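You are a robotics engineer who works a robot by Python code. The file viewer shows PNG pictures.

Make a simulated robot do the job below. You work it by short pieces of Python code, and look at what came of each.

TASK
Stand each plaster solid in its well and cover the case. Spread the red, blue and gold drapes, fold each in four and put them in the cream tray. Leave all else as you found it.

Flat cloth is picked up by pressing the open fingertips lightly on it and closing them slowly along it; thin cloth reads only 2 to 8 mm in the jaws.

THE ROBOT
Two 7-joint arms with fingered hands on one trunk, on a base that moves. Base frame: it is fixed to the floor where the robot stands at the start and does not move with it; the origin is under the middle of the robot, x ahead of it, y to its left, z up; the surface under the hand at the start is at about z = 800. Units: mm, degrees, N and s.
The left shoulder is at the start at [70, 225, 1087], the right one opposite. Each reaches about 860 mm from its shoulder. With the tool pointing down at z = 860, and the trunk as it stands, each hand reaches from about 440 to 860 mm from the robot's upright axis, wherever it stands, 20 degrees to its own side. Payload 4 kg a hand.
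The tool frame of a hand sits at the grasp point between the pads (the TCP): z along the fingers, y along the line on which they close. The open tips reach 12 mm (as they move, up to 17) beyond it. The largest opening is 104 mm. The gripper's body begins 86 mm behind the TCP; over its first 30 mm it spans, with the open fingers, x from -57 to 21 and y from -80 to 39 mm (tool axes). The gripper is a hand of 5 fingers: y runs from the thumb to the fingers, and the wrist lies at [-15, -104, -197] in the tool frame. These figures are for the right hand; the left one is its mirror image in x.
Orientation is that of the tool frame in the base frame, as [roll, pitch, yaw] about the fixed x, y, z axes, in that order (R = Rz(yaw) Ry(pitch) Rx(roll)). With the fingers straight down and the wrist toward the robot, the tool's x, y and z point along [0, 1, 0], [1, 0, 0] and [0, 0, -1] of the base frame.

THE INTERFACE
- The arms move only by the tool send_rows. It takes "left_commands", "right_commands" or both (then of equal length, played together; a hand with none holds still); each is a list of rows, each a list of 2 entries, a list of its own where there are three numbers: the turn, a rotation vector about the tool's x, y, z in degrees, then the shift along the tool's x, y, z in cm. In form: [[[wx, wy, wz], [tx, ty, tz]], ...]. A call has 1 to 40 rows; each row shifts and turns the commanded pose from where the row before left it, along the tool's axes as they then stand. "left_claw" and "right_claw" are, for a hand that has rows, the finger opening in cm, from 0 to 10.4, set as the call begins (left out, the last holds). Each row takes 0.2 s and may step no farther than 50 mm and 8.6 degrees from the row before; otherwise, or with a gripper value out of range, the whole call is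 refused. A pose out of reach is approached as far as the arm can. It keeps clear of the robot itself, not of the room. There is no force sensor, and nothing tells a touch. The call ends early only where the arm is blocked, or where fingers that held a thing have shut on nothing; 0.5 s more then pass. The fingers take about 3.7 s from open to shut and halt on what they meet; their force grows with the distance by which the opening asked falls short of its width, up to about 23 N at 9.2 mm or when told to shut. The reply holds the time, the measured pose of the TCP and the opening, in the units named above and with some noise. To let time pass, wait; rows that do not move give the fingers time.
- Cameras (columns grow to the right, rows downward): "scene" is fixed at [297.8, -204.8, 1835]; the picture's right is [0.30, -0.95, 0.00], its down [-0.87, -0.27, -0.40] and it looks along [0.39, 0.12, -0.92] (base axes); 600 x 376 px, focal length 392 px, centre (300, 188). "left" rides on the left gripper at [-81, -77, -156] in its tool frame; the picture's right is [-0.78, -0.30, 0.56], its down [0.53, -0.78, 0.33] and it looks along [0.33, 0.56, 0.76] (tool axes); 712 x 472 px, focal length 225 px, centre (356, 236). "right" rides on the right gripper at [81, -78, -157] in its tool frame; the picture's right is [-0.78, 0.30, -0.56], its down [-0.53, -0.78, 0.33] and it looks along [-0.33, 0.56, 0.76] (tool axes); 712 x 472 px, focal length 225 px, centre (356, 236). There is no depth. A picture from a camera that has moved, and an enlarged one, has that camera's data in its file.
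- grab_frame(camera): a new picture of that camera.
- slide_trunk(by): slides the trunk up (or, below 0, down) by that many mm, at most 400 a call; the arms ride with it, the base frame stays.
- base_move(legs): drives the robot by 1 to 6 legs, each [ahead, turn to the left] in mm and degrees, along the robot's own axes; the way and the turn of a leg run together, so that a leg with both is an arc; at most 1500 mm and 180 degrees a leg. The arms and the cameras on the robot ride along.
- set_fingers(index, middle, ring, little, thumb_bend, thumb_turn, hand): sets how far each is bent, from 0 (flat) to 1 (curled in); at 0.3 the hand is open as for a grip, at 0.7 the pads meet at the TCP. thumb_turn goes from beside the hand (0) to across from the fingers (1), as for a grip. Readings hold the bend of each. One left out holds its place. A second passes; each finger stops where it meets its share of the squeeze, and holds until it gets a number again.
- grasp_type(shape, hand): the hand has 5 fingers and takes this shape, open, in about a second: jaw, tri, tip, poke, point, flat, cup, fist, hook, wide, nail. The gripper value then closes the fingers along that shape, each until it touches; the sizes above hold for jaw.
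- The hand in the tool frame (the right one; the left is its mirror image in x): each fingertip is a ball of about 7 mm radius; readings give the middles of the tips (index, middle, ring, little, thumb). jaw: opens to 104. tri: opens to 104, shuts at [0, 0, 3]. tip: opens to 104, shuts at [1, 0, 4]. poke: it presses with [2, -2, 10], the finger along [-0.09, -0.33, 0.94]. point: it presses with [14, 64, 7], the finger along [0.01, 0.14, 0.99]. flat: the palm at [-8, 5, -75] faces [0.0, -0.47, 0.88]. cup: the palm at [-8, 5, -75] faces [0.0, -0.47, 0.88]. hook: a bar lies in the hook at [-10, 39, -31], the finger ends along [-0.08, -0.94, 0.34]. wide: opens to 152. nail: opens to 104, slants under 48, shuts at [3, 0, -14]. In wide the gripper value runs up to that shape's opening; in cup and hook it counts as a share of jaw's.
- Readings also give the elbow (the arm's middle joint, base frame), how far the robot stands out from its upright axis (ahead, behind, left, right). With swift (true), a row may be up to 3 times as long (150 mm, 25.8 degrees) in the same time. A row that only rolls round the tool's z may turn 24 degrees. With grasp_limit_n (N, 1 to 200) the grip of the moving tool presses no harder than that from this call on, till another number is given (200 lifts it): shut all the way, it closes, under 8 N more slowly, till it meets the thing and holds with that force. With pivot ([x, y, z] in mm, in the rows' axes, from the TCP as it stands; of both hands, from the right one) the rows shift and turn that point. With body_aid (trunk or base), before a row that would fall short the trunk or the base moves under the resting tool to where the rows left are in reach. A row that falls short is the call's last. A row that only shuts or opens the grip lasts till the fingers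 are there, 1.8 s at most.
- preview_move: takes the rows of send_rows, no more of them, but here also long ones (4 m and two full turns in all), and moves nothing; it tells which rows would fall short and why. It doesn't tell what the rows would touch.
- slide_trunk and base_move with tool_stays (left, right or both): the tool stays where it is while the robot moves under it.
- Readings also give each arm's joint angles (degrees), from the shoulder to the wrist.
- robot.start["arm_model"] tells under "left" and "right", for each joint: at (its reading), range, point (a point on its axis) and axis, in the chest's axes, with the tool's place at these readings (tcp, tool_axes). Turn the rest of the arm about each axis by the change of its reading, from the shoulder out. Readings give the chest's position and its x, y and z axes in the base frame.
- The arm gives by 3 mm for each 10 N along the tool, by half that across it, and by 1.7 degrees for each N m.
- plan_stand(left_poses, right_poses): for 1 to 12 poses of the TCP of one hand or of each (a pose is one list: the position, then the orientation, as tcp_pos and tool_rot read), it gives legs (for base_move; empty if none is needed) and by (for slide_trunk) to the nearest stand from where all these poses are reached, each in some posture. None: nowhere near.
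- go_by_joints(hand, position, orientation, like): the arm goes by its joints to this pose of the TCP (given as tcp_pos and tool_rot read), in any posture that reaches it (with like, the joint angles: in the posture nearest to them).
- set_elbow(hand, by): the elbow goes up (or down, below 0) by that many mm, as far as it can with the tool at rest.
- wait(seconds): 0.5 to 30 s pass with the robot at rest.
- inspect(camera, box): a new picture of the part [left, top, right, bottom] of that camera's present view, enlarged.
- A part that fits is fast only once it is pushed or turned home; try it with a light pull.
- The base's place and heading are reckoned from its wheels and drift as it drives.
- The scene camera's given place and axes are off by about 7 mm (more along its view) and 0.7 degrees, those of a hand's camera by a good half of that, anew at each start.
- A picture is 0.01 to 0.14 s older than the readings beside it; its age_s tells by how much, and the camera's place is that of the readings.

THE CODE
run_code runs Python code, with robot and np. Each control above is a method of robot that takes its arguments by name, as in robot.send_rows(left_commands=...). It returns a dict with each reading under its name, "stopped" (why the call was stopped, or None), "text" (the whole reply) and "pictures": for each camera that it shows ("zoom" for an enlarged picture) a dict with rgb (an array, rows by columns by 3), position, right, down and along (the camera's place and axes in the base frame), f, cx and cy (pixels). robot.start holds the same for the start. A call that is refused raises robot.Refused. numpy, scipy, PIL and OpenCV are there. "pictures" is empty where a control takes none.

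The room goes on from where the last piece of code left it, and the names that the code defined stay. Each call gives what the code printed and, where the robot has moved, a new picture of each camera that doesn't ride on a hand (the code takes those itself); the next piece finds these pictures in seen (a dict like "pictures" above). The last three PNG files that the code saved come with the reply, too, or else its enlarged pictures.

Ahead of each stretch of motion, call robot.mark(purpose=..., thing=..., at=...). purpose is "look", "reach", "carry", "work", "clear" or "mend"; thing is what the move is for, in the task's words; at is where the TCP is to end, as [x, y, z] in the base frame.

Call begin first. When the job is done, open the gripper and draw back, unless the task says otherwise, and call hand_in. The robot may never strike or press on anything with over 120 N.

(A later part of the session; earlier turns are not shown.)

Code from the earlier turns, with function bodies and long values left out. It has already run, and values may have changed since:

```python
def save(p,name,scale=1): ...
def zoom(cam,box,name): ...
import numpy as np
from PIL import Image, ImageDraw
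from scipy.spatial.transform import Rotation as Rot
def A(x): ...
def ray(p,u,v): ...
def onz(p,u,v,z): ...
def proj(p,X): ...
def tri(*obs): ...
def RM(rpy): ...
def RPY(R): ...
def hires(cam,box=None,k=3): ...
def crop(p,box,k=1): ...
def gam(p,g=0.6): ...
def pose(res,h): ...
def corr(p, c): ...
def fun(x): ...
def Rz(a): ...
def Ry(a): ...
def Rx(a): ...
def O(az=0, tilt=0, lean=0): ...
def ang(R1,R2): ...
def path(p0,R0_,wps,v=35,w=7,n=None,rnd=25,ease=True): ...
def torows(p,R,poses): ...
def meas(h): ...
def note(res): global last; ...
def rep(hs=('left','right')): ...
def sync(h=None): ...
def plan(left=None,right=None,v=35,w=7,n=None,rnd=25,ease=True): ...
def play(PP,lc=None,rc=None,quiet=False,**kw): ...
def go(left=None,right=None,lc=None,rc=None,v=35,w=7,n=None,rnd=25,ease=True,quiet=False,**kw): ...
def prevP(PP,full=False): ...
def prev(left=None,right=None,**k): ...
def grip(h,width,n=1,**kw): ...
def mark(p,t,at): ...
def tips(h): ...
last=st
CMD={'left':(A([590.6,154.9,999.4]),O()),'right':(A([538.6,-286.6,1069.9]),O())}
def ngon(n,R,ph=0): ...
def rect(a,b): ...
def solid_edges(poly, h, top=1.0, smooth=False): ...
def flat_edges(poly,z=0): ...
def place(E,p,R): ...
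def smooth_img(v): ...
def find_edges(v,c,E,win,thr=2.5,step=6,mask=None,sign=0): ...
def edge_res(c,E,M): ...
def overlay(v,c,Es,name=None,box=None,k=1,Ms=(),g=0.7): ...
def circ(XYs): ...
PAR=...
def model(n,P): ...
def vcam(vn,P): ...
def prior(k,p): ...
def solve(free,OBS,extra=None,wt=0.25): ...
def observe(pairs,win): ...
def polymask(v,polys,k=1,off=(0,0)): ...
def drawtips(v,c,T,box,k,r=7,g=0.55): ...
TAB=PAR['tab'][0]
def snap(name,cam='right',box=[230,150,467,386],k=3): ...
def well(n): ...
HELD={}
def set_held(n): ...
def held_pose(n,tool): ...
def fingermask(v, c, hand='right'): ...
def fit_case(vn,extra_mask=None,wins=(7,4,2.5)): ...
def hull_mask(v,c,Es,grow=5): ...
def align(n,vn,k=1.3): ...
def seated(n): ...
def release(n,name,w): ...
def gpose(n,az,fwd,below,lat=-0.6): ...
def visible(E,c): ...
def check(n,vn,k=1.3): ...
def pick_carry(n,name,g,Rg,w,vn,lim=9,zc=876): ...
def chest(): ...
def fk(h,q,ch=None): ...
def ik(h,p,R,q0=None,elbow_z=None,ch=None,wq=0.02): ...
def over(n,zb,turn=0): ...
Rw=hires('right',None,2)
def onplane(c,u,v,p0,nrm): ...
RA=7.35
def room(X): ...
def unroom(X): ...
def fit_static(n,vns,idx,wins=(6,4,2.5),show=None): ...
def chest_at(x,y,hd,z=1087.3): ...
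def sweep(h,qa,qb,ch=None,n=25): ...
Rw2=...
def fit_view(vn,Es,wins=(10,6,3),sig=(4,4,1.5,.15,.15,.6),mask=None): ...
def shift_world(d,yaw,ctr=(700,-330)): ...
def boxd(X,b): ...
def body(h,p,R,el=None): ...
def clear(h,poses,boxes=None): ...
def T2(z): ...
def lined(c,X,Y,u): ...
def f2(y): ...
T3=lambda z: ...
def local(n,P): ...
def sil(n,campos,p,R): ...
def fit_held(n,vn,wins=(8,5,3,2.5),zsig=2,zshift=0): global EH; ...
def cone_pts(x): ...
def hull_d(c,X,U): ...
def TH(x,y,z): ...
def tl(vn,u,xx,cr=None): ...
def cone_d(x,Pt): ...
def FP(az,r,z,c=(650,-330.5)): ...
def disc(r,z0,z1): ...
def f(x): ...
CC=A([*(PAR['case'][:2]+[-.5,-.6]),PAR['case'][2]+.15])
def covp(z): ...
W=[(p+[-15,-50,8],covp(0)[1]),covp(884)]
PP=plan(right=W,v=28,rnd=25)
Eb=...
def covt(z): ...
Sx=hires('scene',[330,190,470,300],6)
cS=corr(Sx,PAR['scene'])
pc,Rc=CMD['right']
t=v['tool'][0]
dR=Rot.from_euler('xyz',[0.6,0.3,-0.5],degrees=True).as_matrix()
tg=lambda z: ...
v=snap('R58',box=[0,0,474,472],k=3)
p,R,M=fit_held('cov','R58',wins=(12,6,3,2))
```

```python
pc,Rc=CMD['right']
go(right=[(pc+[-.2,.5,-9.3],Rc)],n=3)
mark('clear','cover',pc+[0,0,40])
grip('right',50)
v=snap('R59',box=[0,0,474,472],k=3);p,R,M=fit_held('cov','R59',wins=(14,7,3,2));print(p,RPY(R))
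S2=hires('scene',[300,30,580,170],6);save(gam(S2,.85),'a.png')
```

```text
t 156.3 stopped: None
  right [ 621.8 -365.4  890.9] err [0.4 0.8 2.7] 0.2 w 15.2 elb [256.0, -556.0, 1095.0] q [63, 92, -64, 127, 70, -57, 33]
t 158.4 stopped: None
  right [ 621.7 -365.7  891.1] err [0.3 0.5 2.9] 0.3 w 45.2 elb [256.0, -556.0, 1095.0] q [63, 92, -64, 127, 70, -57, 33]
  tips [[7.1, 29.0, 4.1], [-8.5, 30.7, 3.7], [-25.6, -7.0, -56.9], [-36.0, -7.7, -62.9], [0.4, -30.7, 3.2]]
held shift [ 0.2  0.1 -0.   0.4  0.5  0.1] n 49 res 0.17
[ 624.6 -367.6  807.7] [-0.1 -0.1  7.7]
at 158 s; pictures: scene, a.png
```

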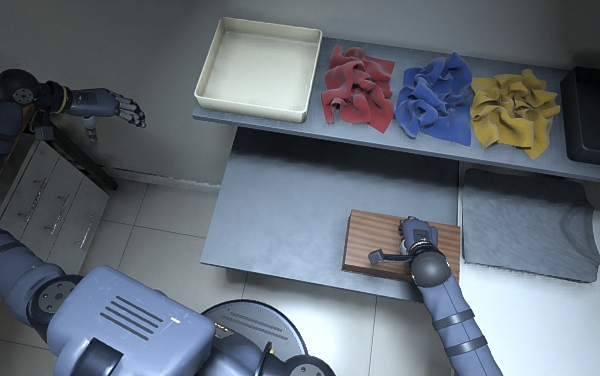

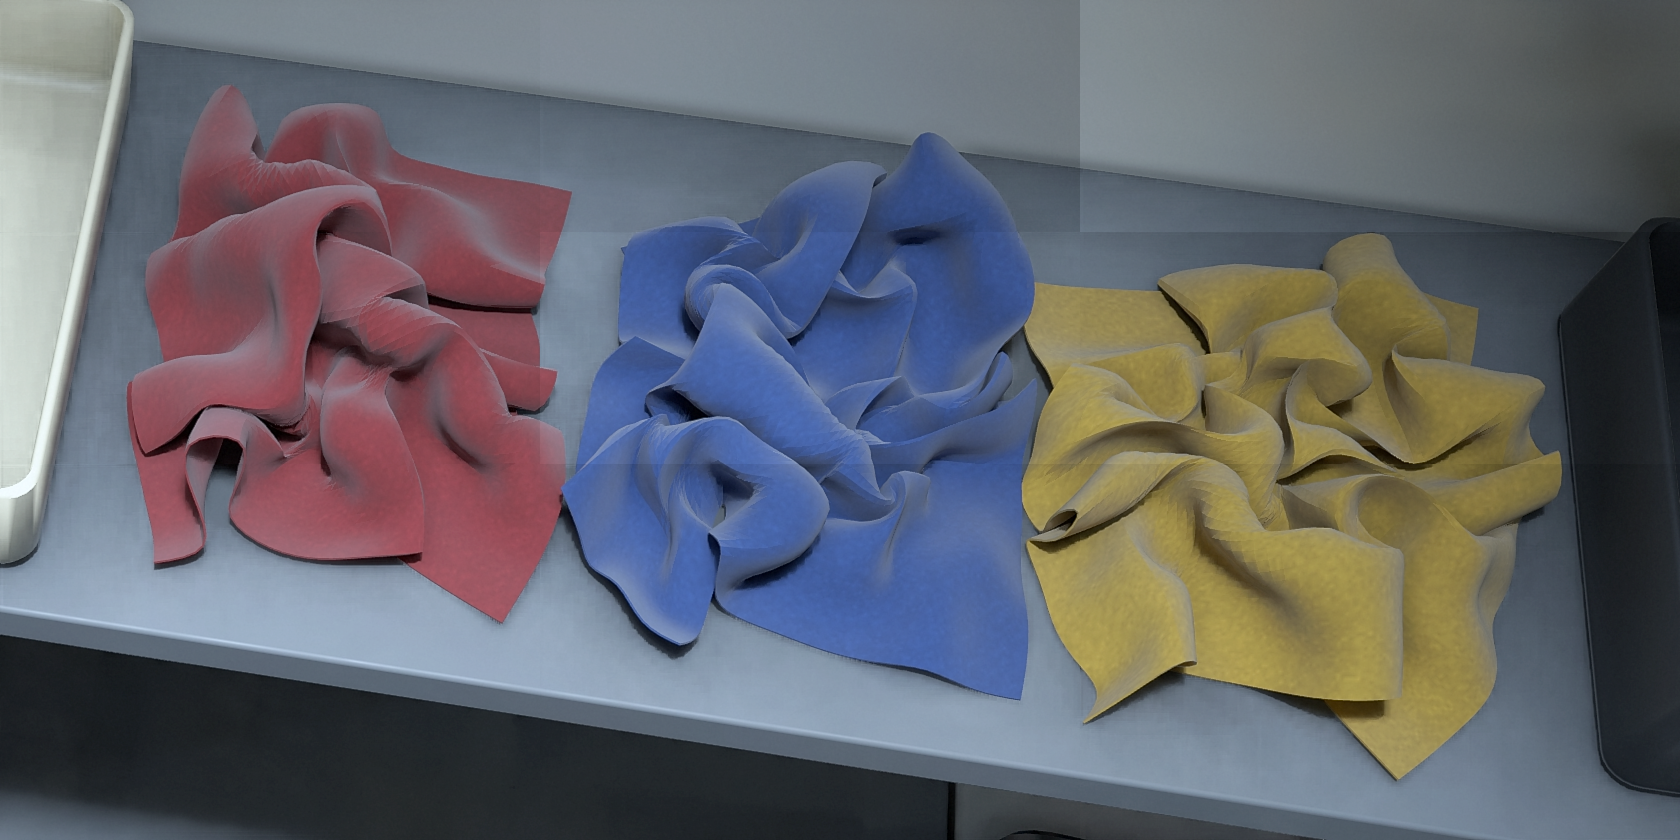

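```python
SH=1139.5
c=corr(Rw,PAR['right']);nW=unroom([0,1,0])
for u in [(945,160),(1008,120),(950,0),(1068,220)]: print(u,room(onplane(c,u[0]/.75,u[1]/.75,unroom([0,-1290,0]),nW)))
print('bracket arm',room(onz(c,1068/.75,152/.75,1115)),room(onz(c,1068/.75,25/.75,1120)))
c=corr(Rw2,PAR['right'])
for u in [(795,360),(880,410),(780,318),(705,210)]: print(u,room(onz(c,u[0]/.75,u[1]/.75,1170)))
cS=corr(S2,PAR['scene'])
for k,u in {'red FL':(155,565),'red FL2':(205,550),'red FR':(502,622),'red BR':(571,192),'blue FR':(1021,698),'blue FL?':(688,645),'blue L':(563,495),'gold FL':(1087,722),'gold FR':(1398,778),'gold BR':(1478,308),'gold BL':(1035,283),'shelf edge':(700,692),'blk':(1600,770)}.items(): print(k,room(onz(cS,*u,SH+1)))
cS=vcam('S0',PAR);cL=vcam('L0',PAR)
X,e=tri((cS,60,381),(cL,168*2,22*2));print('tray rim corner',room(X),e)
for zt in (X[2],):
    for u in [(57,380),(503,453),(571,121),(168,67)]: print(room(onz(cS,*u,zt)))
for u in [(100,405),(480,440),(535,175),(190,130)]: print('floor',room(onz(cS,*u,SH+3)))
print('base now',room([*last['robot x, y, heading'][:2],0]))
```

```text
(945, 160) [  320.4 -1290.   1053.3]
(1008, 120) [  329.4 -1290.   1116.4]
(950, 0) [  514.  -1290.   1121.1]
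(1068, 220) [  149.5 -1290.   1120.1]
bracket arm [  319.1 -1113.1  1115. ] [ 466.1 -995.4 1120. ]
(795, 360) [  725.  -1212.7  1170. ]
(880, 410) [  535.7 -1064.7  1170. ]
(780, 318) [ 662.1 -902.4 1170. ]
(705, 210) [ 667.9 -643.9 1170. ]
red FL [ 715.3 -211.5 1140.5]
red FL2 [ 724.3 -227.5 1140.5]
red FR [ 713.5 -331.  1140.5]
red BR [ 902.6 -338.6 1140.5]
blue FR [ 714.6 -504.7 1140.5]
blue FL? [ 715.6 -393.8 1140.5]
blue L [ 768.5 -347.1 1140.5]
gold FL [ 709.2 -526.4 1140.5]
gold FR [ 705.9 -626.9 1140.5]
gold BR [ 906.6 -665.3 1140.5]
gold BL [ 890.1 -508.  1140.5]
shelf edge [ 698.  -398.9 1140.5]
blk [ 720.6 -692.5 1140.5]
tray rim corner [ 708.7   54.9 1183.8] [0.6, 0.6]
[ 709.    57.2 1183.8]
[ 705.4 -170.7 1183.8]
[ 923.  -170.1 1183.8]
[ 923.2   56.2 1183.8]
floor [ 725.3   49.2 1142.5]
floor [ 738.9 -153.  1142.5]
floor [ 921.  -151.8 1142.5]
floor [ 919.5   50.1 1142.5]
base now [174.4 -22.1   0. ]
at 158 s; pictures: none, as the robot has not moved
```

```python
def RP(U,W,z): return unroom([U,W,z])
def RO(az=0,tilt=0,lean=0): return O(az+RA,tilt,lean)
BOXES={'shelf':([689,-1300,1118],[955,70,1140]),'tray':([706,-170,1140],[923,57,1184]),'shelf2':([-600,-1300,1118],[955,-1020,1140]),'cover':([500,-590,800],[650,-305,906])}
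mark('clear','cover',CMD['right'][0]+[0,0,290])
p,R=CMD['right'];go(right=[(p+[0,0,28],R)],v=14,quiet=True)
note(robot.slide_trunk(by=270));sync();rep();print(last['chest position'])
Lw_=[(RP(690,60,1310),RO(-45)),(RP(728,-215,1245),RO(-35))]
Rw_=[(RP(590,-430,1235),RO(15)),(RP(715,-390,1265),RO(40))]
PP=plan(Lw_,Rw_,v=38)
if prevP(PP) and min(clear('left',PP['left']),clear('right',PP['right']))>10:
    mark('reach','red drape',Lw_[-1][0])
    note(robot.grasp_type(shape='tri',hand='left'))
    play(PP,lc=40,rc=40)
    a=snap('La','left',[200,120,560,400],4);b=snap('Ra','right',[130,100,490,380],4)
    save(gam(a,.75),'a.png',.8);save(gam(b,.75),'b.png',.8)
```

```text
t 163.7 stopped: None
  left [ 646.3  369.5 1288.9] err [0. 0. 0.] 0.0 w 103.7 elb [330.0, 544.0, 1339.0] q [68, 77, -40, 102, 107, -85, -24]
  right [ 621.1 -365.7 1185.3] err [0. 0. 0.] 0.0 w 50.5 elb [257.0, -556.0, 1362.0] q [65, 92, -60, 127, 74, -62, 31]
[176.4, -0.4, 1356.3]
preview 16 rows: every row is in reach
clearance left {'shelf': (129, 15), 'tray': (95, 14), 'shelf2': (767, 15), 'cover': (383, 15)}
clearance right {'shelf': (96, 0), 'tray': (202, 15), 'shelf2': (441, 3), 'cover': (306, 0)}
t 168.3 stopped: None
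  left [ 748.8 -120.9 1245.9] err [-0.7 -0.8  0.9] 0.2 w 40.2 elb [576.0, 222.0, 1341.0] q [85, 3, -69, 82, 55, -84, 45]
  right [ 759.  -295.4 1265.8] err [-0.  -0.1  0.8] 0.5 w 39.8 elb [436.0, -496.0, 1342.0] q [81, 58, -59, 88, 96, -78, -19]
at 168 s; pictures: scene, a.png, b.png
```

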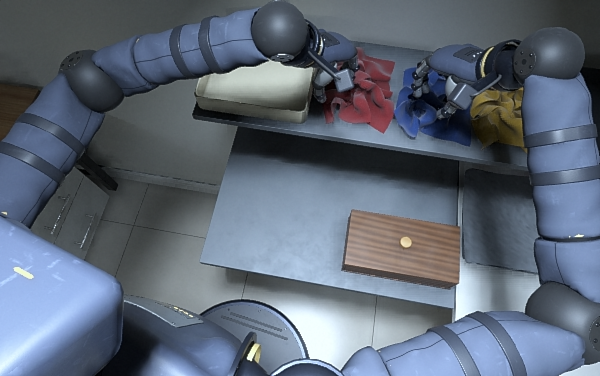

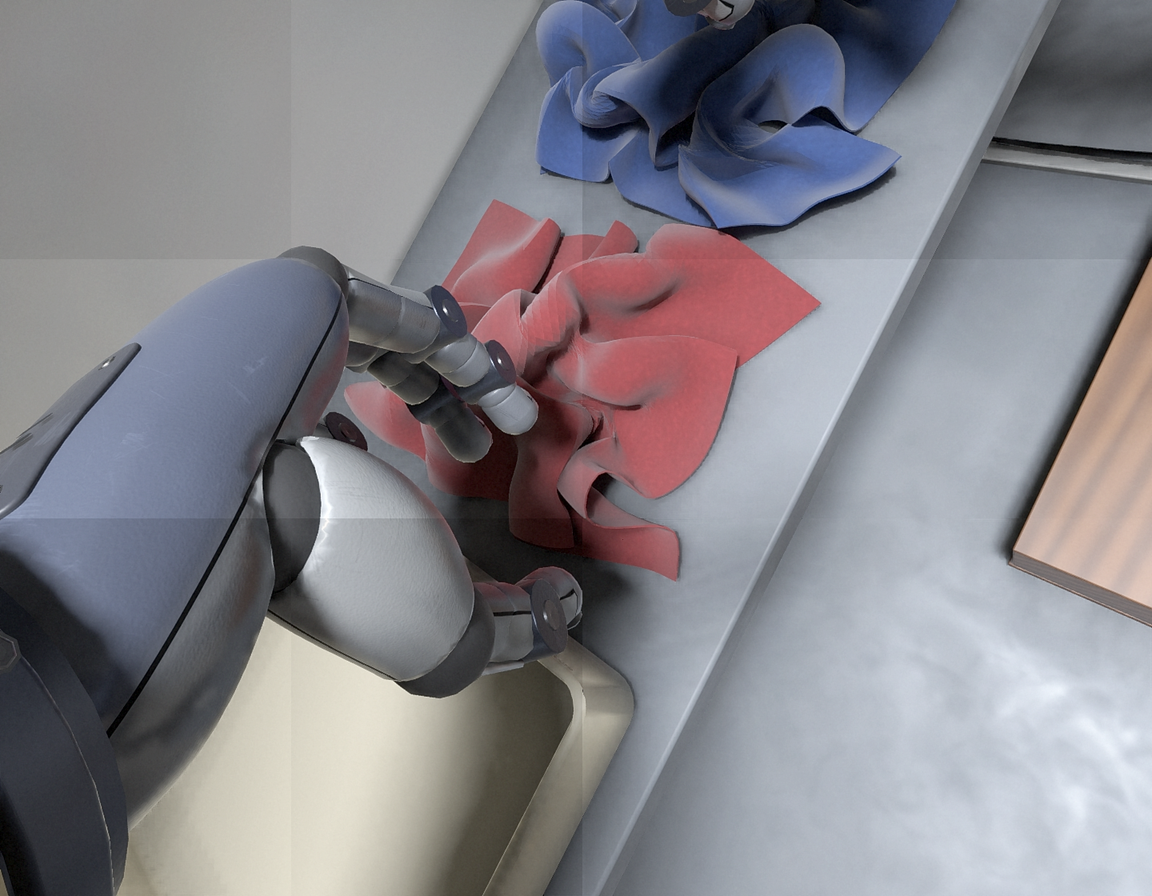

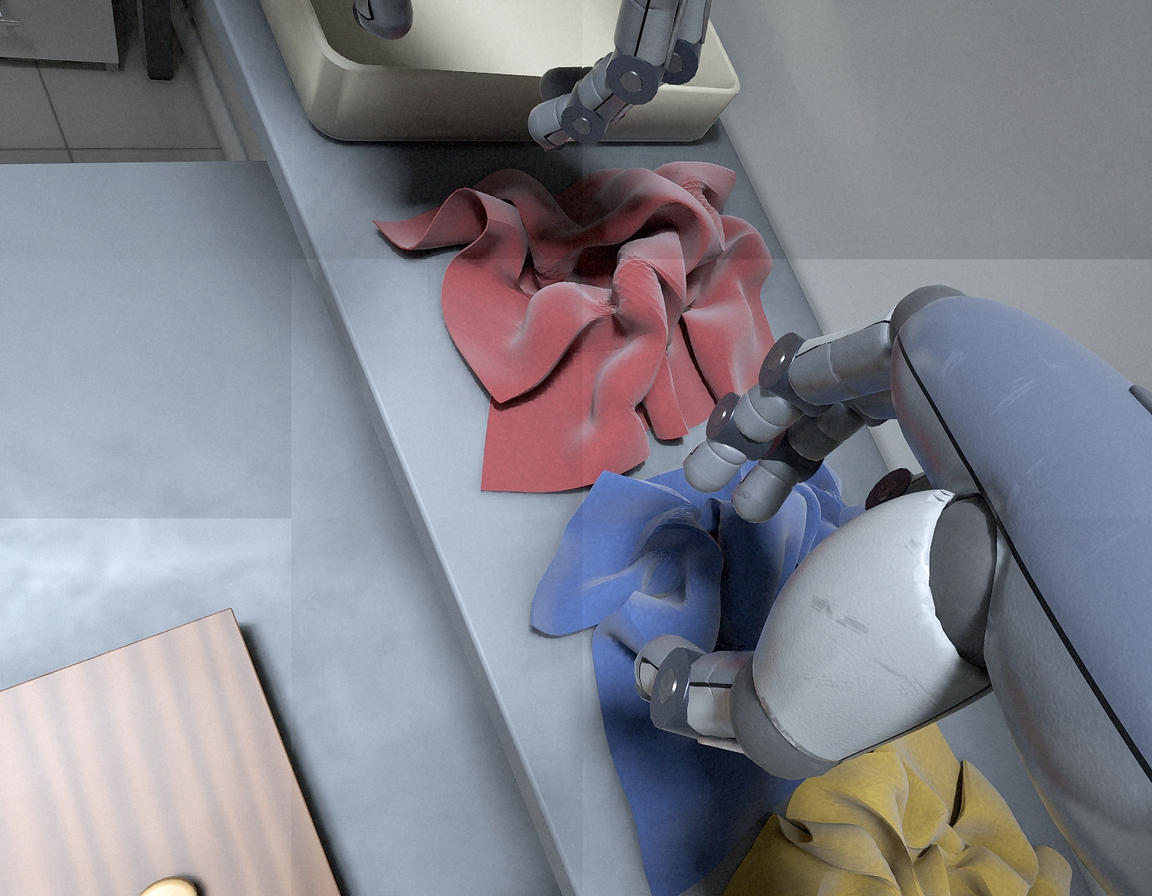

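```python
cLa=crop(vcam('La',PAR),[0,0,1440,1120],.8);cRa=crop(vcam('Ra',PAR),[0,0,1440,1120],.8)
cS=corr(S2,PAR['scene']);cS['position']=cS['position']+[1.7,0,0]
for k,o in {'red FL':[(cLa,677,581),(cRa,373,221),(cS,155,566)],'red FR':[(cLa,820,304),(cRa,481,490),(cS,502,622)],'red BR':[(cLa,494,199),(cS,571,192)],'blue FL':[(cLa,718,228),(cRa,605,472),(cS,563,495)],'red kink':[(cLa,676,532),(cRa,408,250),(cS,200,555)],'red mid':[(cLa,738,352),(cRa,497,404),(cS,421,555)],'arch':[(cLa,600,475),(cRa,465,188),(cS,215,437)]}.items():
    X,e=tri(*o);print(k,room(X),e)
print('left edge',[room(onz(cLa,*u,1141)) for u in [(620,563),(580,553)]])
print('FR edges',[room(onz(cLa,*u,1141)) for u in [(740,365),(740,240)]])
a=snap('Lb','left',[380,235,450,315],6);b=snap('Rb','right',[235,140,305,220],6)
Image.fromarray(np.hstack([gam(a,.75)['rgb'],gam(b,.75)['rgb']])).resize((1260,720),Image.LANCZOS).save('a.png')
```

```text
red FL [ 713.3 -211.7 1146.9] [0.4, 0.4, 0.7]
red FR [ 714.5 -330.6 1141.4] [0.4, 0.4, 0.5]
red BR [ 904.9 -339.  1139.6] [0.2, 0.2]
blue FL [ 758.2 -343.5 1159.4] [0.9, 0.9, 1.6]
red kink [ 721.8 -226.5 1146.4] [1.1, 1.1, 1.6]
red mid [ 731.3 -300.2 1149.5] [0.6, 0.4, 0.4]
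arch [ 733.3 -229.6 1195.5] [4.2, 1.6, 3.9]
left edge [array([ 739.6, -205.4, 1141. ]), array([ 757.3, -200.1, 1141. ])]
FR edges [array([ 732.5, -297.4, 1141. ]), array([ 757.7, -348.2, 1141. ])]
at 168 s; pictures: a.png
```

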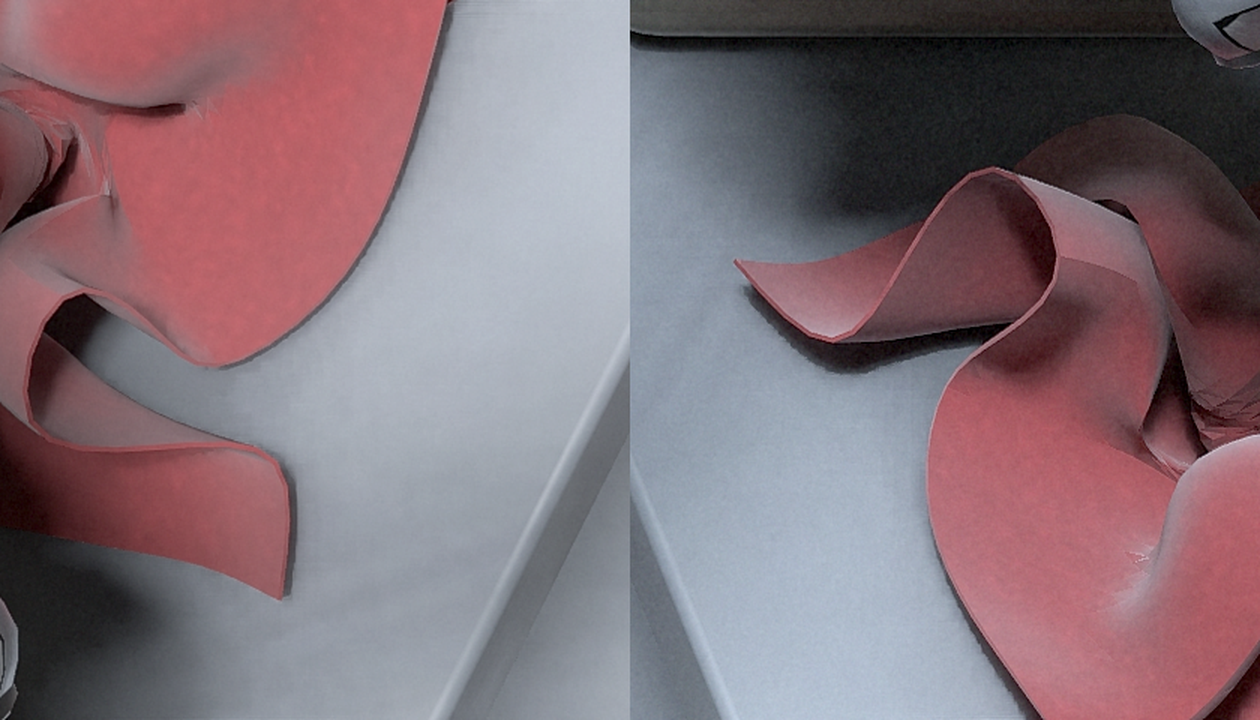

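```python
SH=1138.8
g=RP(727,-217,SH+10);Rg=RO(-68);mark('reach','red drape',g)
W=[(g+[0,0,45],Rg),(g,Rg)]
if prev(left=W):
    go(left=W,v=16,rnd=10,lc=25)
    print([room(t) for t in tips('left')[[0,1,4]]])
    b=snap('Rb','right',[220,120,330,220],6);save(gam(b,.7),'b.png')
    a=snap('Lb','left',[320,215,440,325],6);save(gam(a,.7),'a.png')
```

```text
preview 9 rows: every row is in reach
t 170.7 stopped: None
  left [ 748.1 -122.6 1152.4] err [-0.7 -0.4  3.6] 0.3 w 24.5 elb [567.0, 244.1, 1280.0] q [75, 7, -70, 77, 68, -67, 5]
[array([ 725.1, -238.3, 1148. ]), array([ 740.9, -231.8, 1149.6]), array([ 718.5, -197.9, 1149.2])]
at 171 s; pictures: scene, b.png, a.png
```

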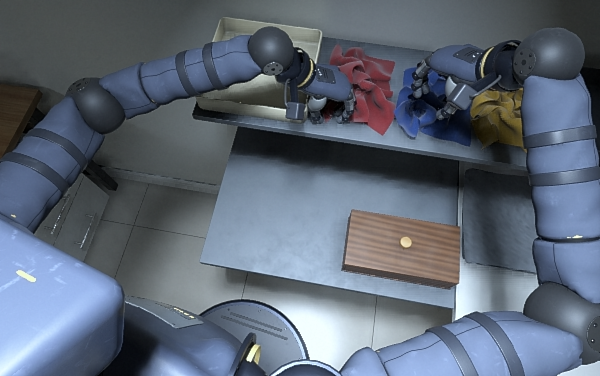

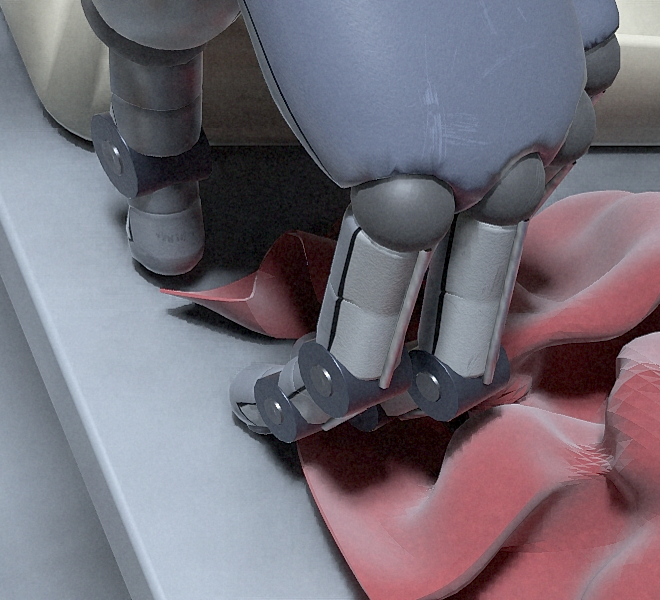

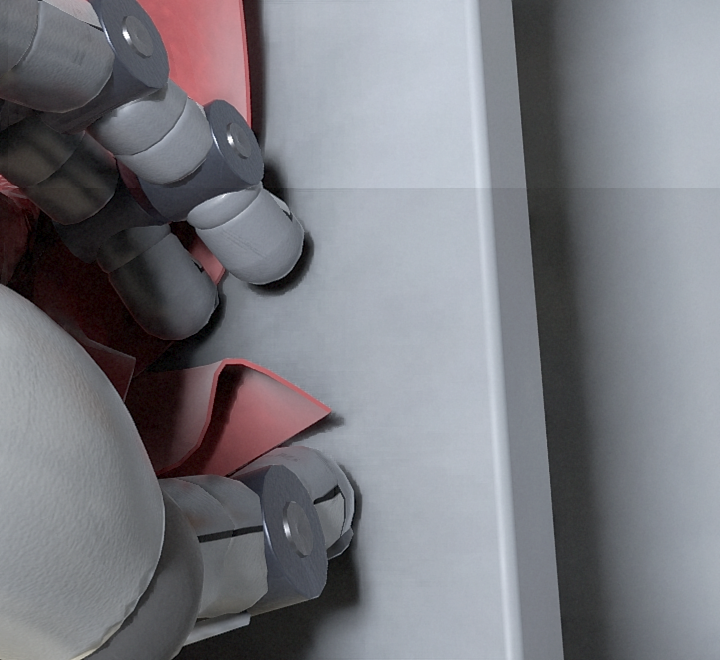

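```python
p,R=CMD['left']
go(left=[(p+unroom([-2.5,1,5]),R)],n=5,lc=0,ease=False)
grip('left',0,n=2)
b=snap('Rb','right',[220,120,330,220],6);a=snap('Lb','left',[320,215,430,315],6)
Image.fromarray(np.hstack([gam(a,.7)['rgb'],gam(b,.7)['rgb']])).save('a.png')
```

```text
t 172.1 stopped: None
  left [ 745.3 -122.  1155.2] err [-0.9 -0.5  1.4] 0.2 w 0.0 elb [567.0, 245.0, 1281.0] q [75, 7, -70, 78, 68, -68, 6]
t 173.0 stopped: None
  left [ 745.3 -122.1 1155.2] err [-0.9 -0.6  1.4] 0.2 w 0.0 elb [567.0, 245.0, 1281.0] q [75, 7, -70, 78, 68, -68, 6]
  tips [[-5.0, 1.7, 2.8], [9.9, -8.0, -1.5], [24.8, -7.1, -61.1], [35.7, -8.0, -68.2], [1.2, 10.4, -1.3]]
at 173 s; pictures: scene, a.png
```

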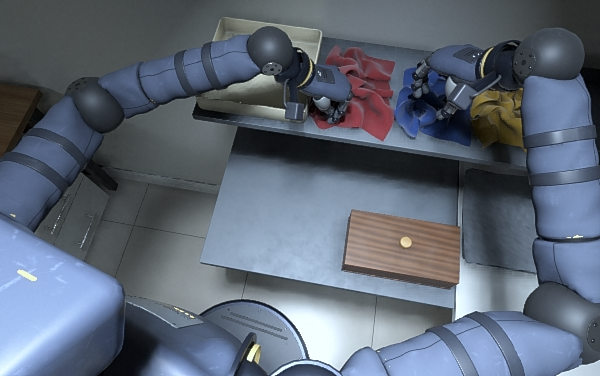

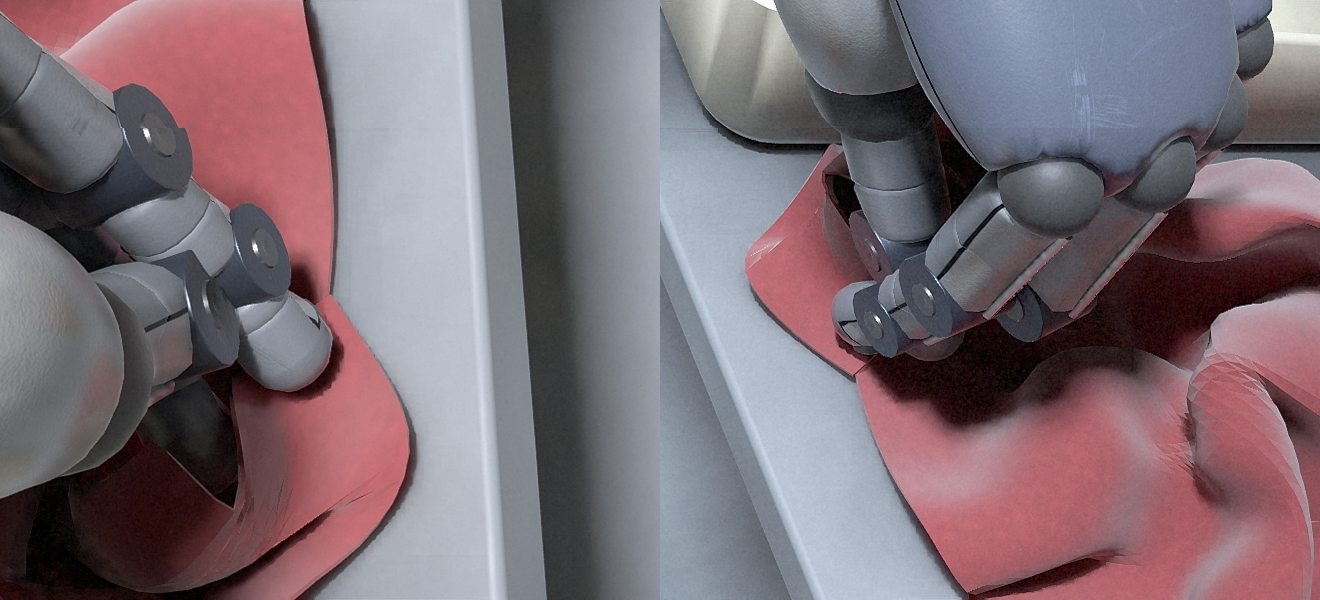

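```python
p,R=CMD['left'];mark('work','red drape',p+[0,0,50])
go(left=[(p+unroom([-8,0,50]),R)],v=14);print(last['left_fingertips'])
b=snap('Rb','right',[200,60,350,220],4);a=snap('Lb','left',[300,200,460,360],4)
Image.fromarray(np.hstack([gam(a,.7)['rgb'],gam(b,.7)['rgb']])).save('a.png')
```

```text
t 174.9 stopped: None
  left [ 737.9 -123.1 1205. ] err [-0.3 -0.5  1.2] 0.2 w 0.0 elb [572.0, 242.0, 1306.0] q [80, 6, -67, 79, 70, -72, 7]
[[-7.4, 1.6, 3.1], [10.2, -7.2, -0.7], [25.1, -4.0, -65.0], [36.9, -6.2, -69.9], [-0.6, 10.9, -1.1]]
at 175 s; pictures: scene, a.png
```

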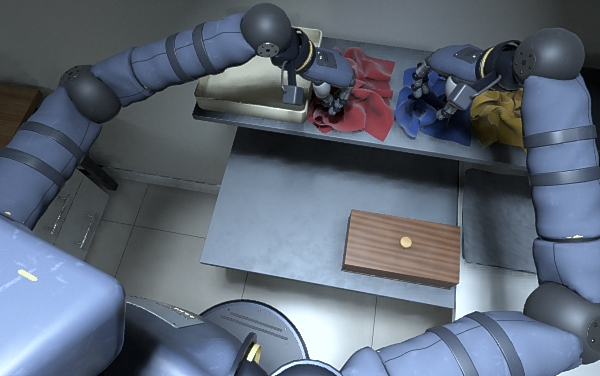

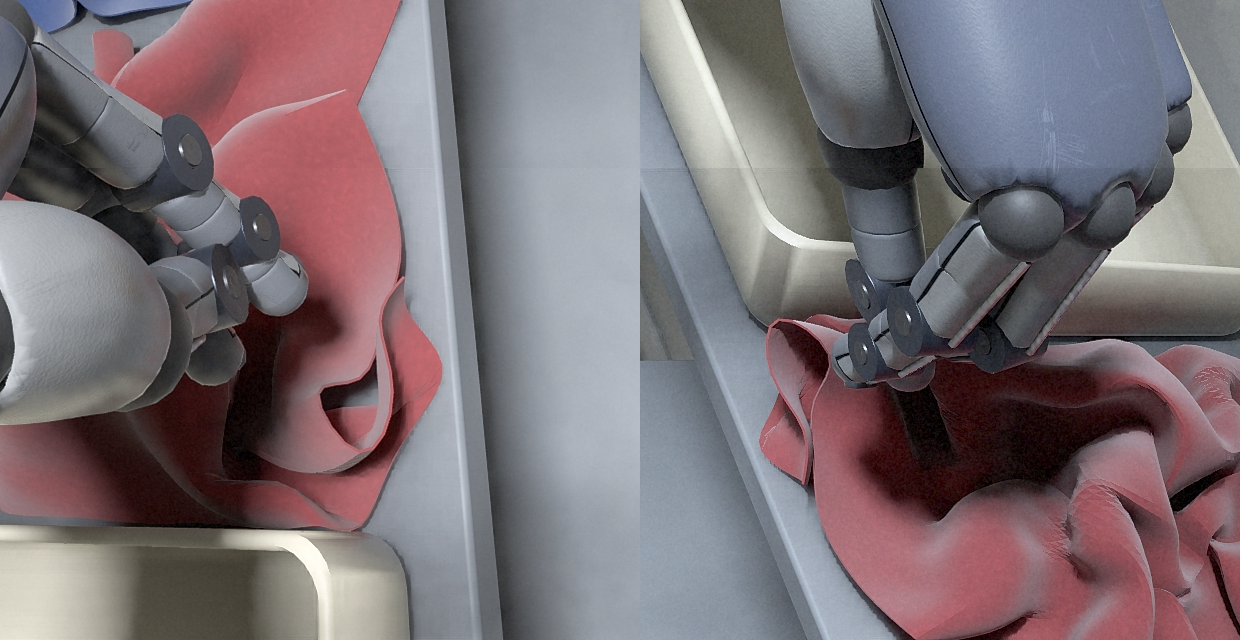

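```python
Sx=hires('scene',[290,40,410,145],6);save(gam(Sx,.7),'c.png',1.3)
b=snap('Rb','right',[200,130,380,290],6);a=snap('Lb','left',[330,170,450,345],6);save(gam(a,.7),'a.png');save(gam(b,.7),'b.png')
```

```text
at 176 s; pictures: c.png, a.png, b.png
```

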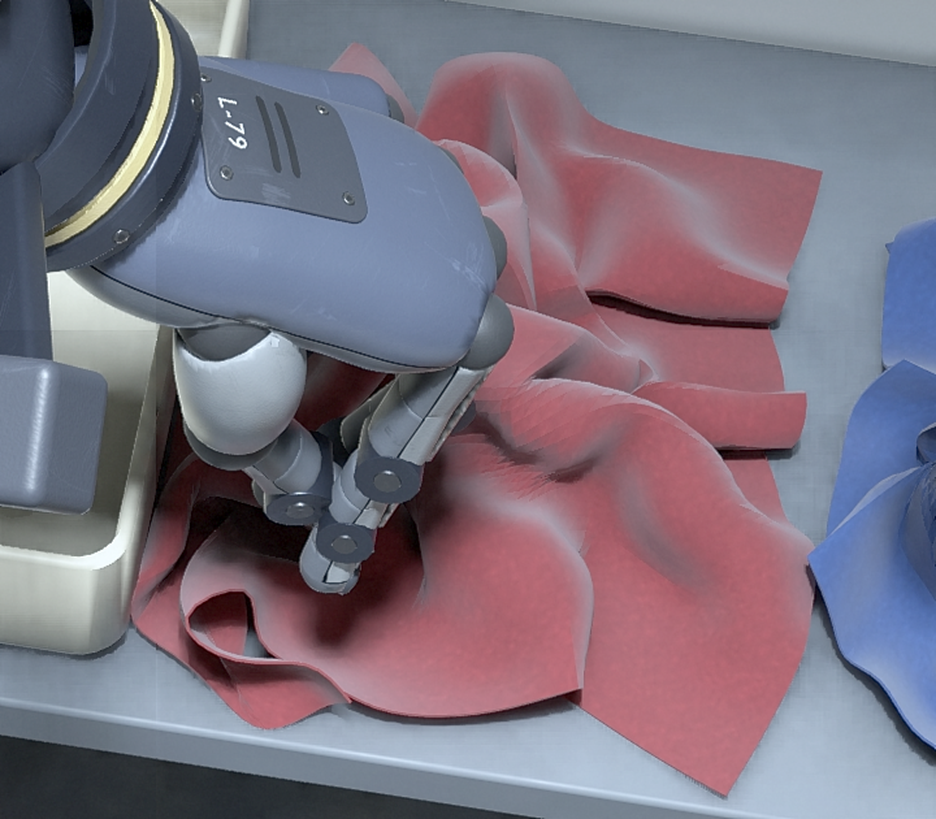

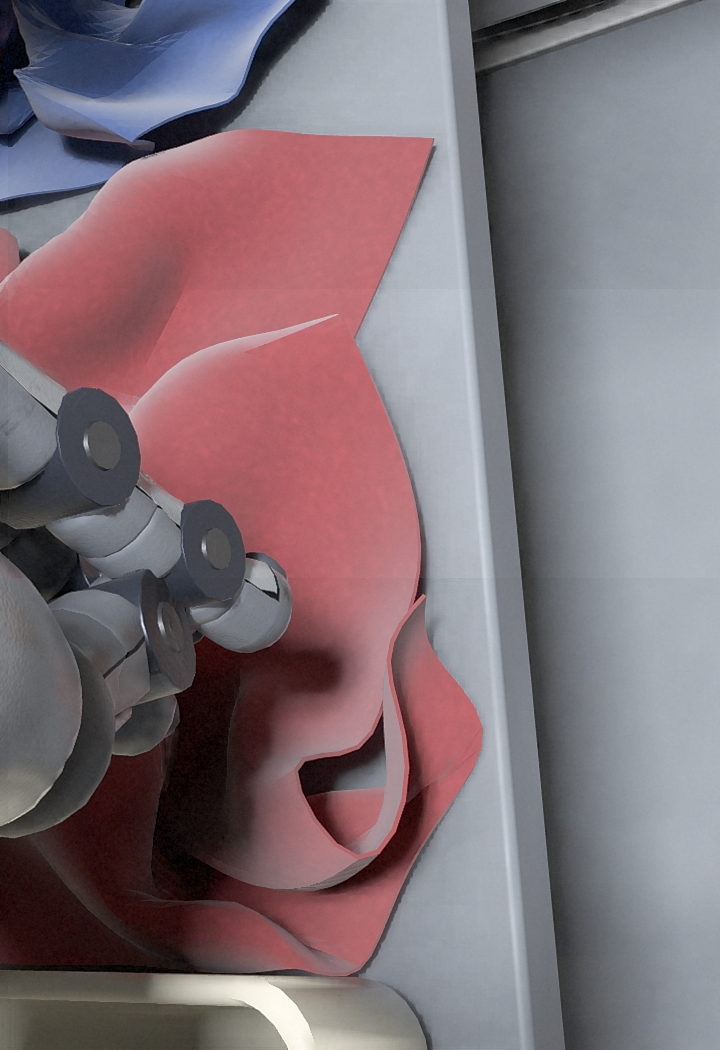

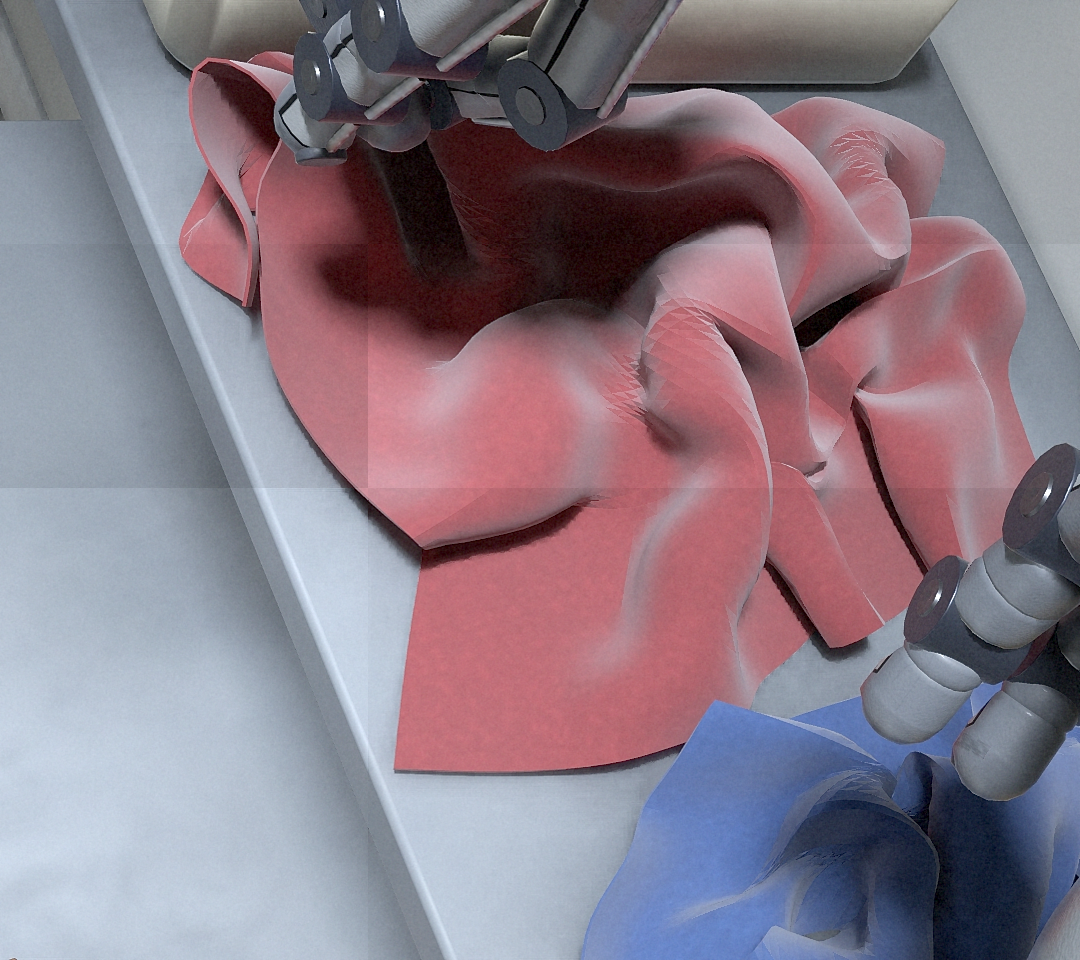

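```python
cL=vcam('Lb',PAR);cR=vcam('Rb',PAR);cS=corr(Sx,PAR['scene']);cS['position']=cS['position']+[1.7,0,0];cS=crop(cS,[0,0,720,630],1.3)
X,e=tri((cL,433,139),(cR,394,770),(cS,727,797));print('FR',room(X),e)
E1=room(onz(cR,420,560,1141));E2=room(onz(cR,600,767,1141));C=room(X);print(E1,E2)
d1=(E1-C)[:2]/np.linalg.norm((E1-C)[:2]);d2=(E2-C)[:2]/np.linalg.norm((E2-C)[:2]);bis=(d1+d2)/np.linalg.norm(d1+d2);azb=np.degrees(np.arctan2(bis[1],bis[0]));print(azb)
Y,e=tri((cL,425,595),(cR,247,307),(cS,350,701));print('FL',room(Y),e)
g=RP(*(C[:2]+bis*36),1152.5);Rg=RO(azb);mark('reach','red drape',g)
note(robot.grasp_type(shape='tip',hand='right'));print(last['right_fingertips'])
note(robot.grasp_type(shape='tip',hand='left'))
PP=plan([(RP(700,-175,1250),RO(-50))],[(g+[0,0,60],Rg),(g+[0,0,8],Rg)],v=16,rnd=20)
if prevP(PP):
    play(PP,lc=36,rc=36);print(last['right_fingertips'])
    go(right=[(g,Rg)],n=3)
    b=snap('Rb','right',[280,200,410,330],5);a=snap('Lb','left',[340,80,470,210],5)
    Image.fromarray(np.hstack([gam(a,.7)['rgb'],gam(b,.7)['rgb']])).save('a.png')
```

```text
FR [ 694.7 -331.5 1142.3] [0.4, 0.5, 0.7]
[ 717.1 -288.6 1141. ] [ 736.7 -344.8 1141. ]
22.498226421201338
FL [ 698.3 -232.2 1154.6] [0.1, 0.4, 0.4]
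[[2.4, 56.5, 2.5], [-9.3, -3.2, -43.3], [-24.6, -7.8, -55.0], [-36.7, -8.4, -61.8], [-0.6, -57.5, 2.1]]
preview 11 rows: every row is in reach
t 180.2 stopped: None
  left [ 715.9  -84.  1251.3] err [-0.7  0.   1.3] 0.4 w 37.2 elb [571.0, 275.0, 1328.0] q [83, 12, -66, 93, 63, -82, 32]
  right [ 763.4 -221.4 1161.9] err [0.8 0.6 1.4] 0.4 w 36.8 elb [445.0, -484.0, 1306.0] q [73, 55, -68, 101, 73, -64, 15]
[[-0.7, 24.1, 4.3], [-9.2, -3.7, -46.9], [-24.6, -7.8, -55.0], [-35.6, -8.7, -61.9], [0.2, -26.5, 2.9]]
t 181.0 stopped: None
  right [ 763.2 -222.2 1153.7] err [ 0.6 -0.2  1.2] 0.4 w 36.8 elb [444.0, -485.0, 1303.0] q [72, 55, -68, 101, 73, -63, 15]
at 181 s; pictures: scene, a.png
```

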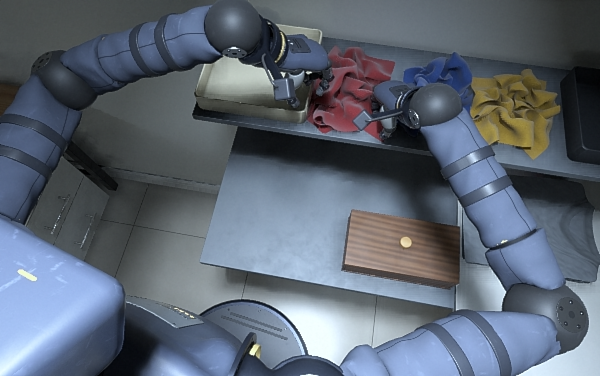

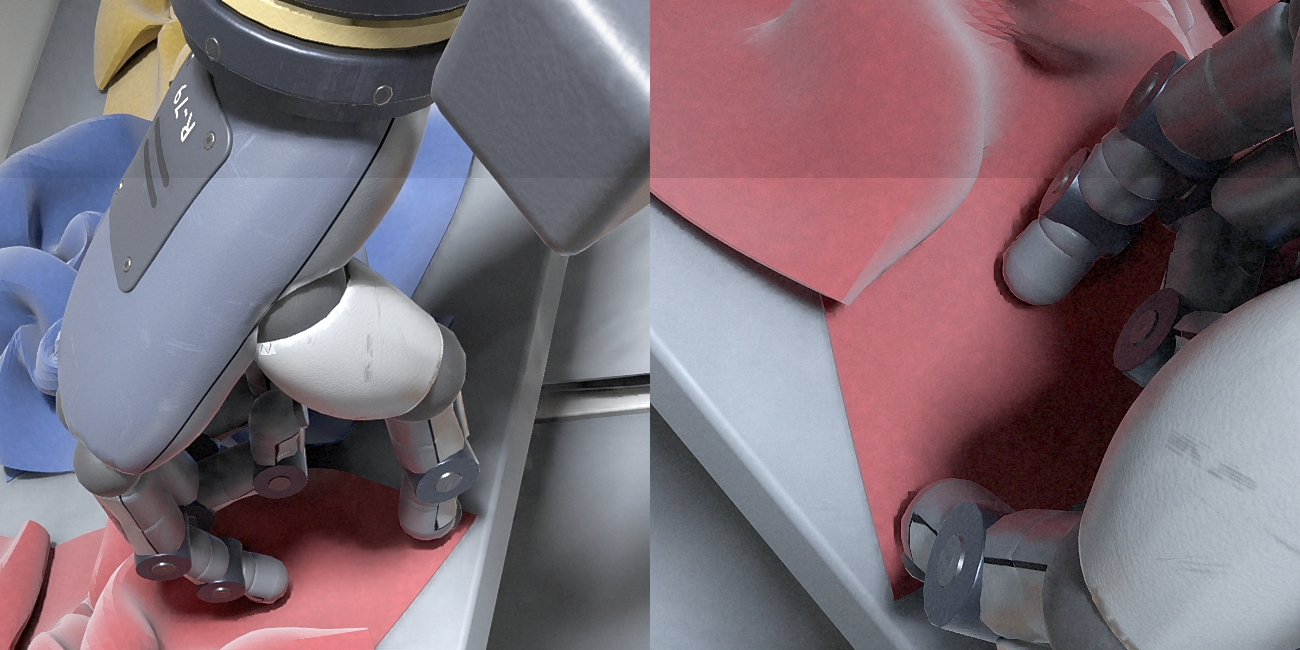

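```python
p,R=CMD['right'];mark('work','red drape',p)
go(right=[(p+[0,0,-3.5],R)],n=2)
def two(boxL,boxR,k=5,name='a.png',g=.6):
    a=snap('Lb','left',boxL,k);b=snap('Rb','right',boxR,k)
    H=max(a['rgb'].shape[0],b['rgb'].shape[0]);pad=lambda im:np.pad(im,((0,H-im.shape[0]),(0,0),(0,0)))
    Image.fromarray(np.hstack([pad(gam(a,g)['rgb']),pad(gam(b,g)['rgb'])])).save(name)
grip('right',15,grasp_limit_n=7)
two([350,140,460,220],[290,230,400,325],6,'b.png')
grip('right',0,n=3)
two([350,140,460,220],[290,230,400,325],6,'a.png')
```

```text
t 181.6 stopped: None
  right [ 763.3 -221.6 1152.4] err [0.7 0.4 3.4] 0.5 w 37.0 elb [444.0, -485.0, 1302.0] q [72, 55, -68, 101, 72, -63, 15]
t 182.5 stopped: None
  right [ 763.2 -221.7 1151. ] err [0.6 0.3 2. ] 0.4 w 23.9 elb [444.0, -484.0, 1302.0] q [72, 55, -68, 101, 72, -63, 15]
  tips [[0.6, 12.7, 2.2], [-8.0, -4.0, -52.3], [-25.3, -7.1, -59.0], [-36.6, -7.6, -64.8], [0.4, -11.7, 0.2]]
t 184.2 stopped: None
  right [ 763.4 -221.6 1151.4] err [0.8 0.4 2.4] 0.5 w 6.2 elb [444.0, -485.0, 1302.0] q [72, 55, -68, 101, 72, -63, 15]
  tips [[2.1, 5.4, 2.9], [-8.3, -2.6, -58.4], [-24.7, -5.8, -65.0], [-37.1, -6.3, -69.8], [1.4, -5.2, 1.3]]
at 184 s; pictures: scene, b.png, a.png
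```

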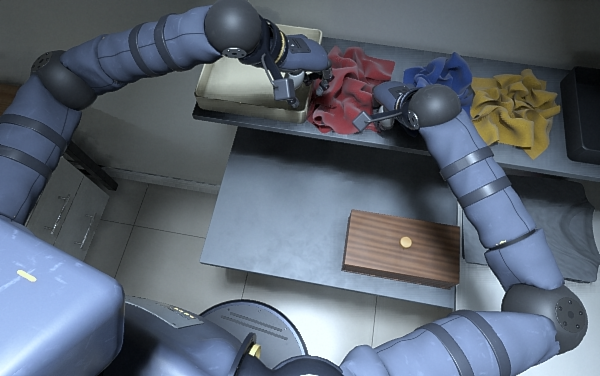

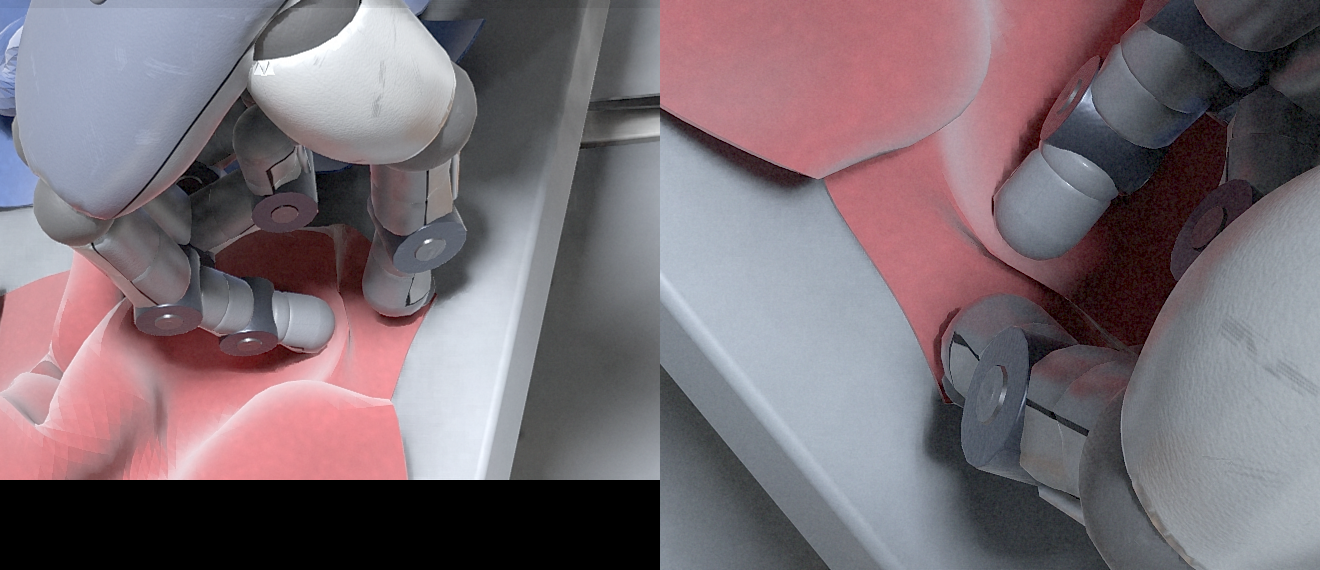

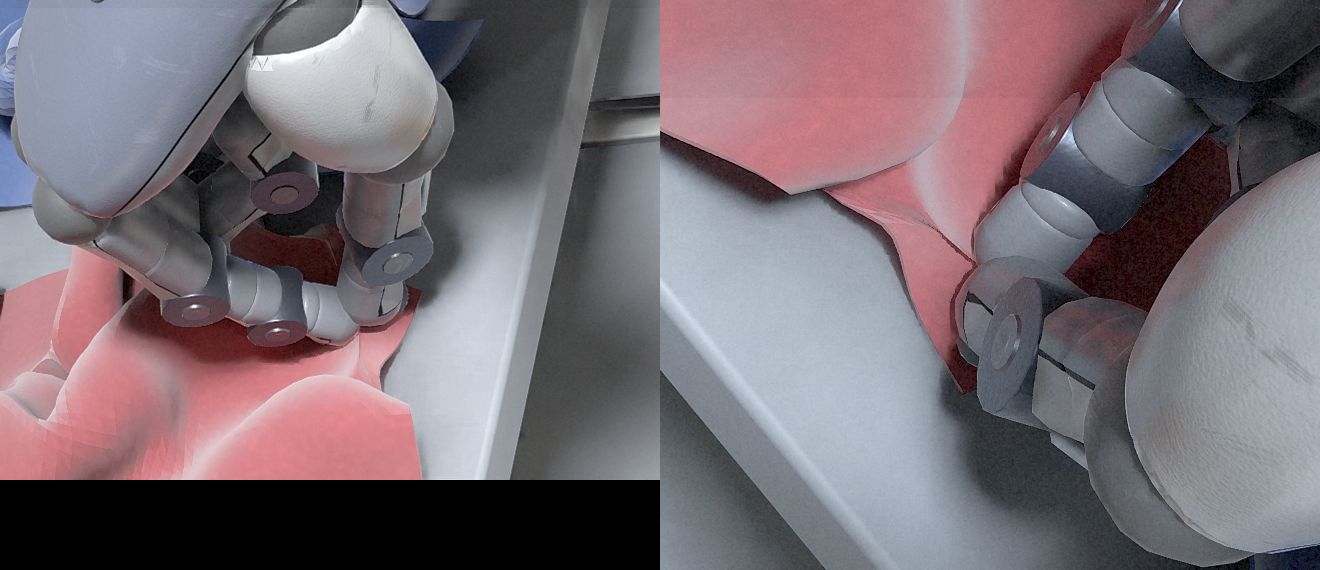

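```python
p,R=CMD['right']
go(right=[(p+[0,0,40],R)],v=10);print(last['right_fingertips'])
two([340,90,470,220],[270,210,400,340],5,'a.png')
```

```text
STOPPED t: 185.6
left_tcp_pos: [716.0, -84.1, 1251.0]
left_tool_rot: [179.8, -0.1, 47.0]
left_width: 37.2
left_shape: tip
left_bend: [0.56, 0.93, 0.95, 0.96, 0.56, 1.0]
left_fingertips: [[0.0, 25.0, 3.8], [9.5, -2.9, -46.0], [24.9, -7.2, -55.5], [37.3, -7.9, -61.5], [-0.5, -25.9, 3.2]]
left_joint angles: [83.4, 11.9, -65.6, 92.7, 63.4, -81.9, 32.5]
left_elbow: [571.0, 275.0, 1328.0]
right_tcp_pos: [763.2, -222.0, 1187.0]
right_tool_rot: [179.7, -0.2, 120.0]
right_width: 0.0
right_shape: tip
right_bend: [0.69, 0.94, 0.96, 0.97, 0.7, 1.0]
right_fingertips: [[2.1, 4.5, 3.9], [-8.8, -4.3, -48.9], [-24.8, 
t 185.6 stopped: stopped in row 6 (right hand): the held thing left the tool; the commanded pose is now the measured one
  right [ 763.2 -222.  1187. ] err [ 0.6  0.  -2. ] 0.4 w 0.0 elb [448.0, -483.0, 1314.0] q [76, 54, -66, 101, 75, -67, 15]
[[2.1, 4.5, 3.9], [-8.8, -4.3, -48.9], [-24.8, -7.0, -57.4], [-36.1, -7.5, -62.7], [-0.2, -4.8, 2.3]]
at 186 s; pictures: scene, a.png
```

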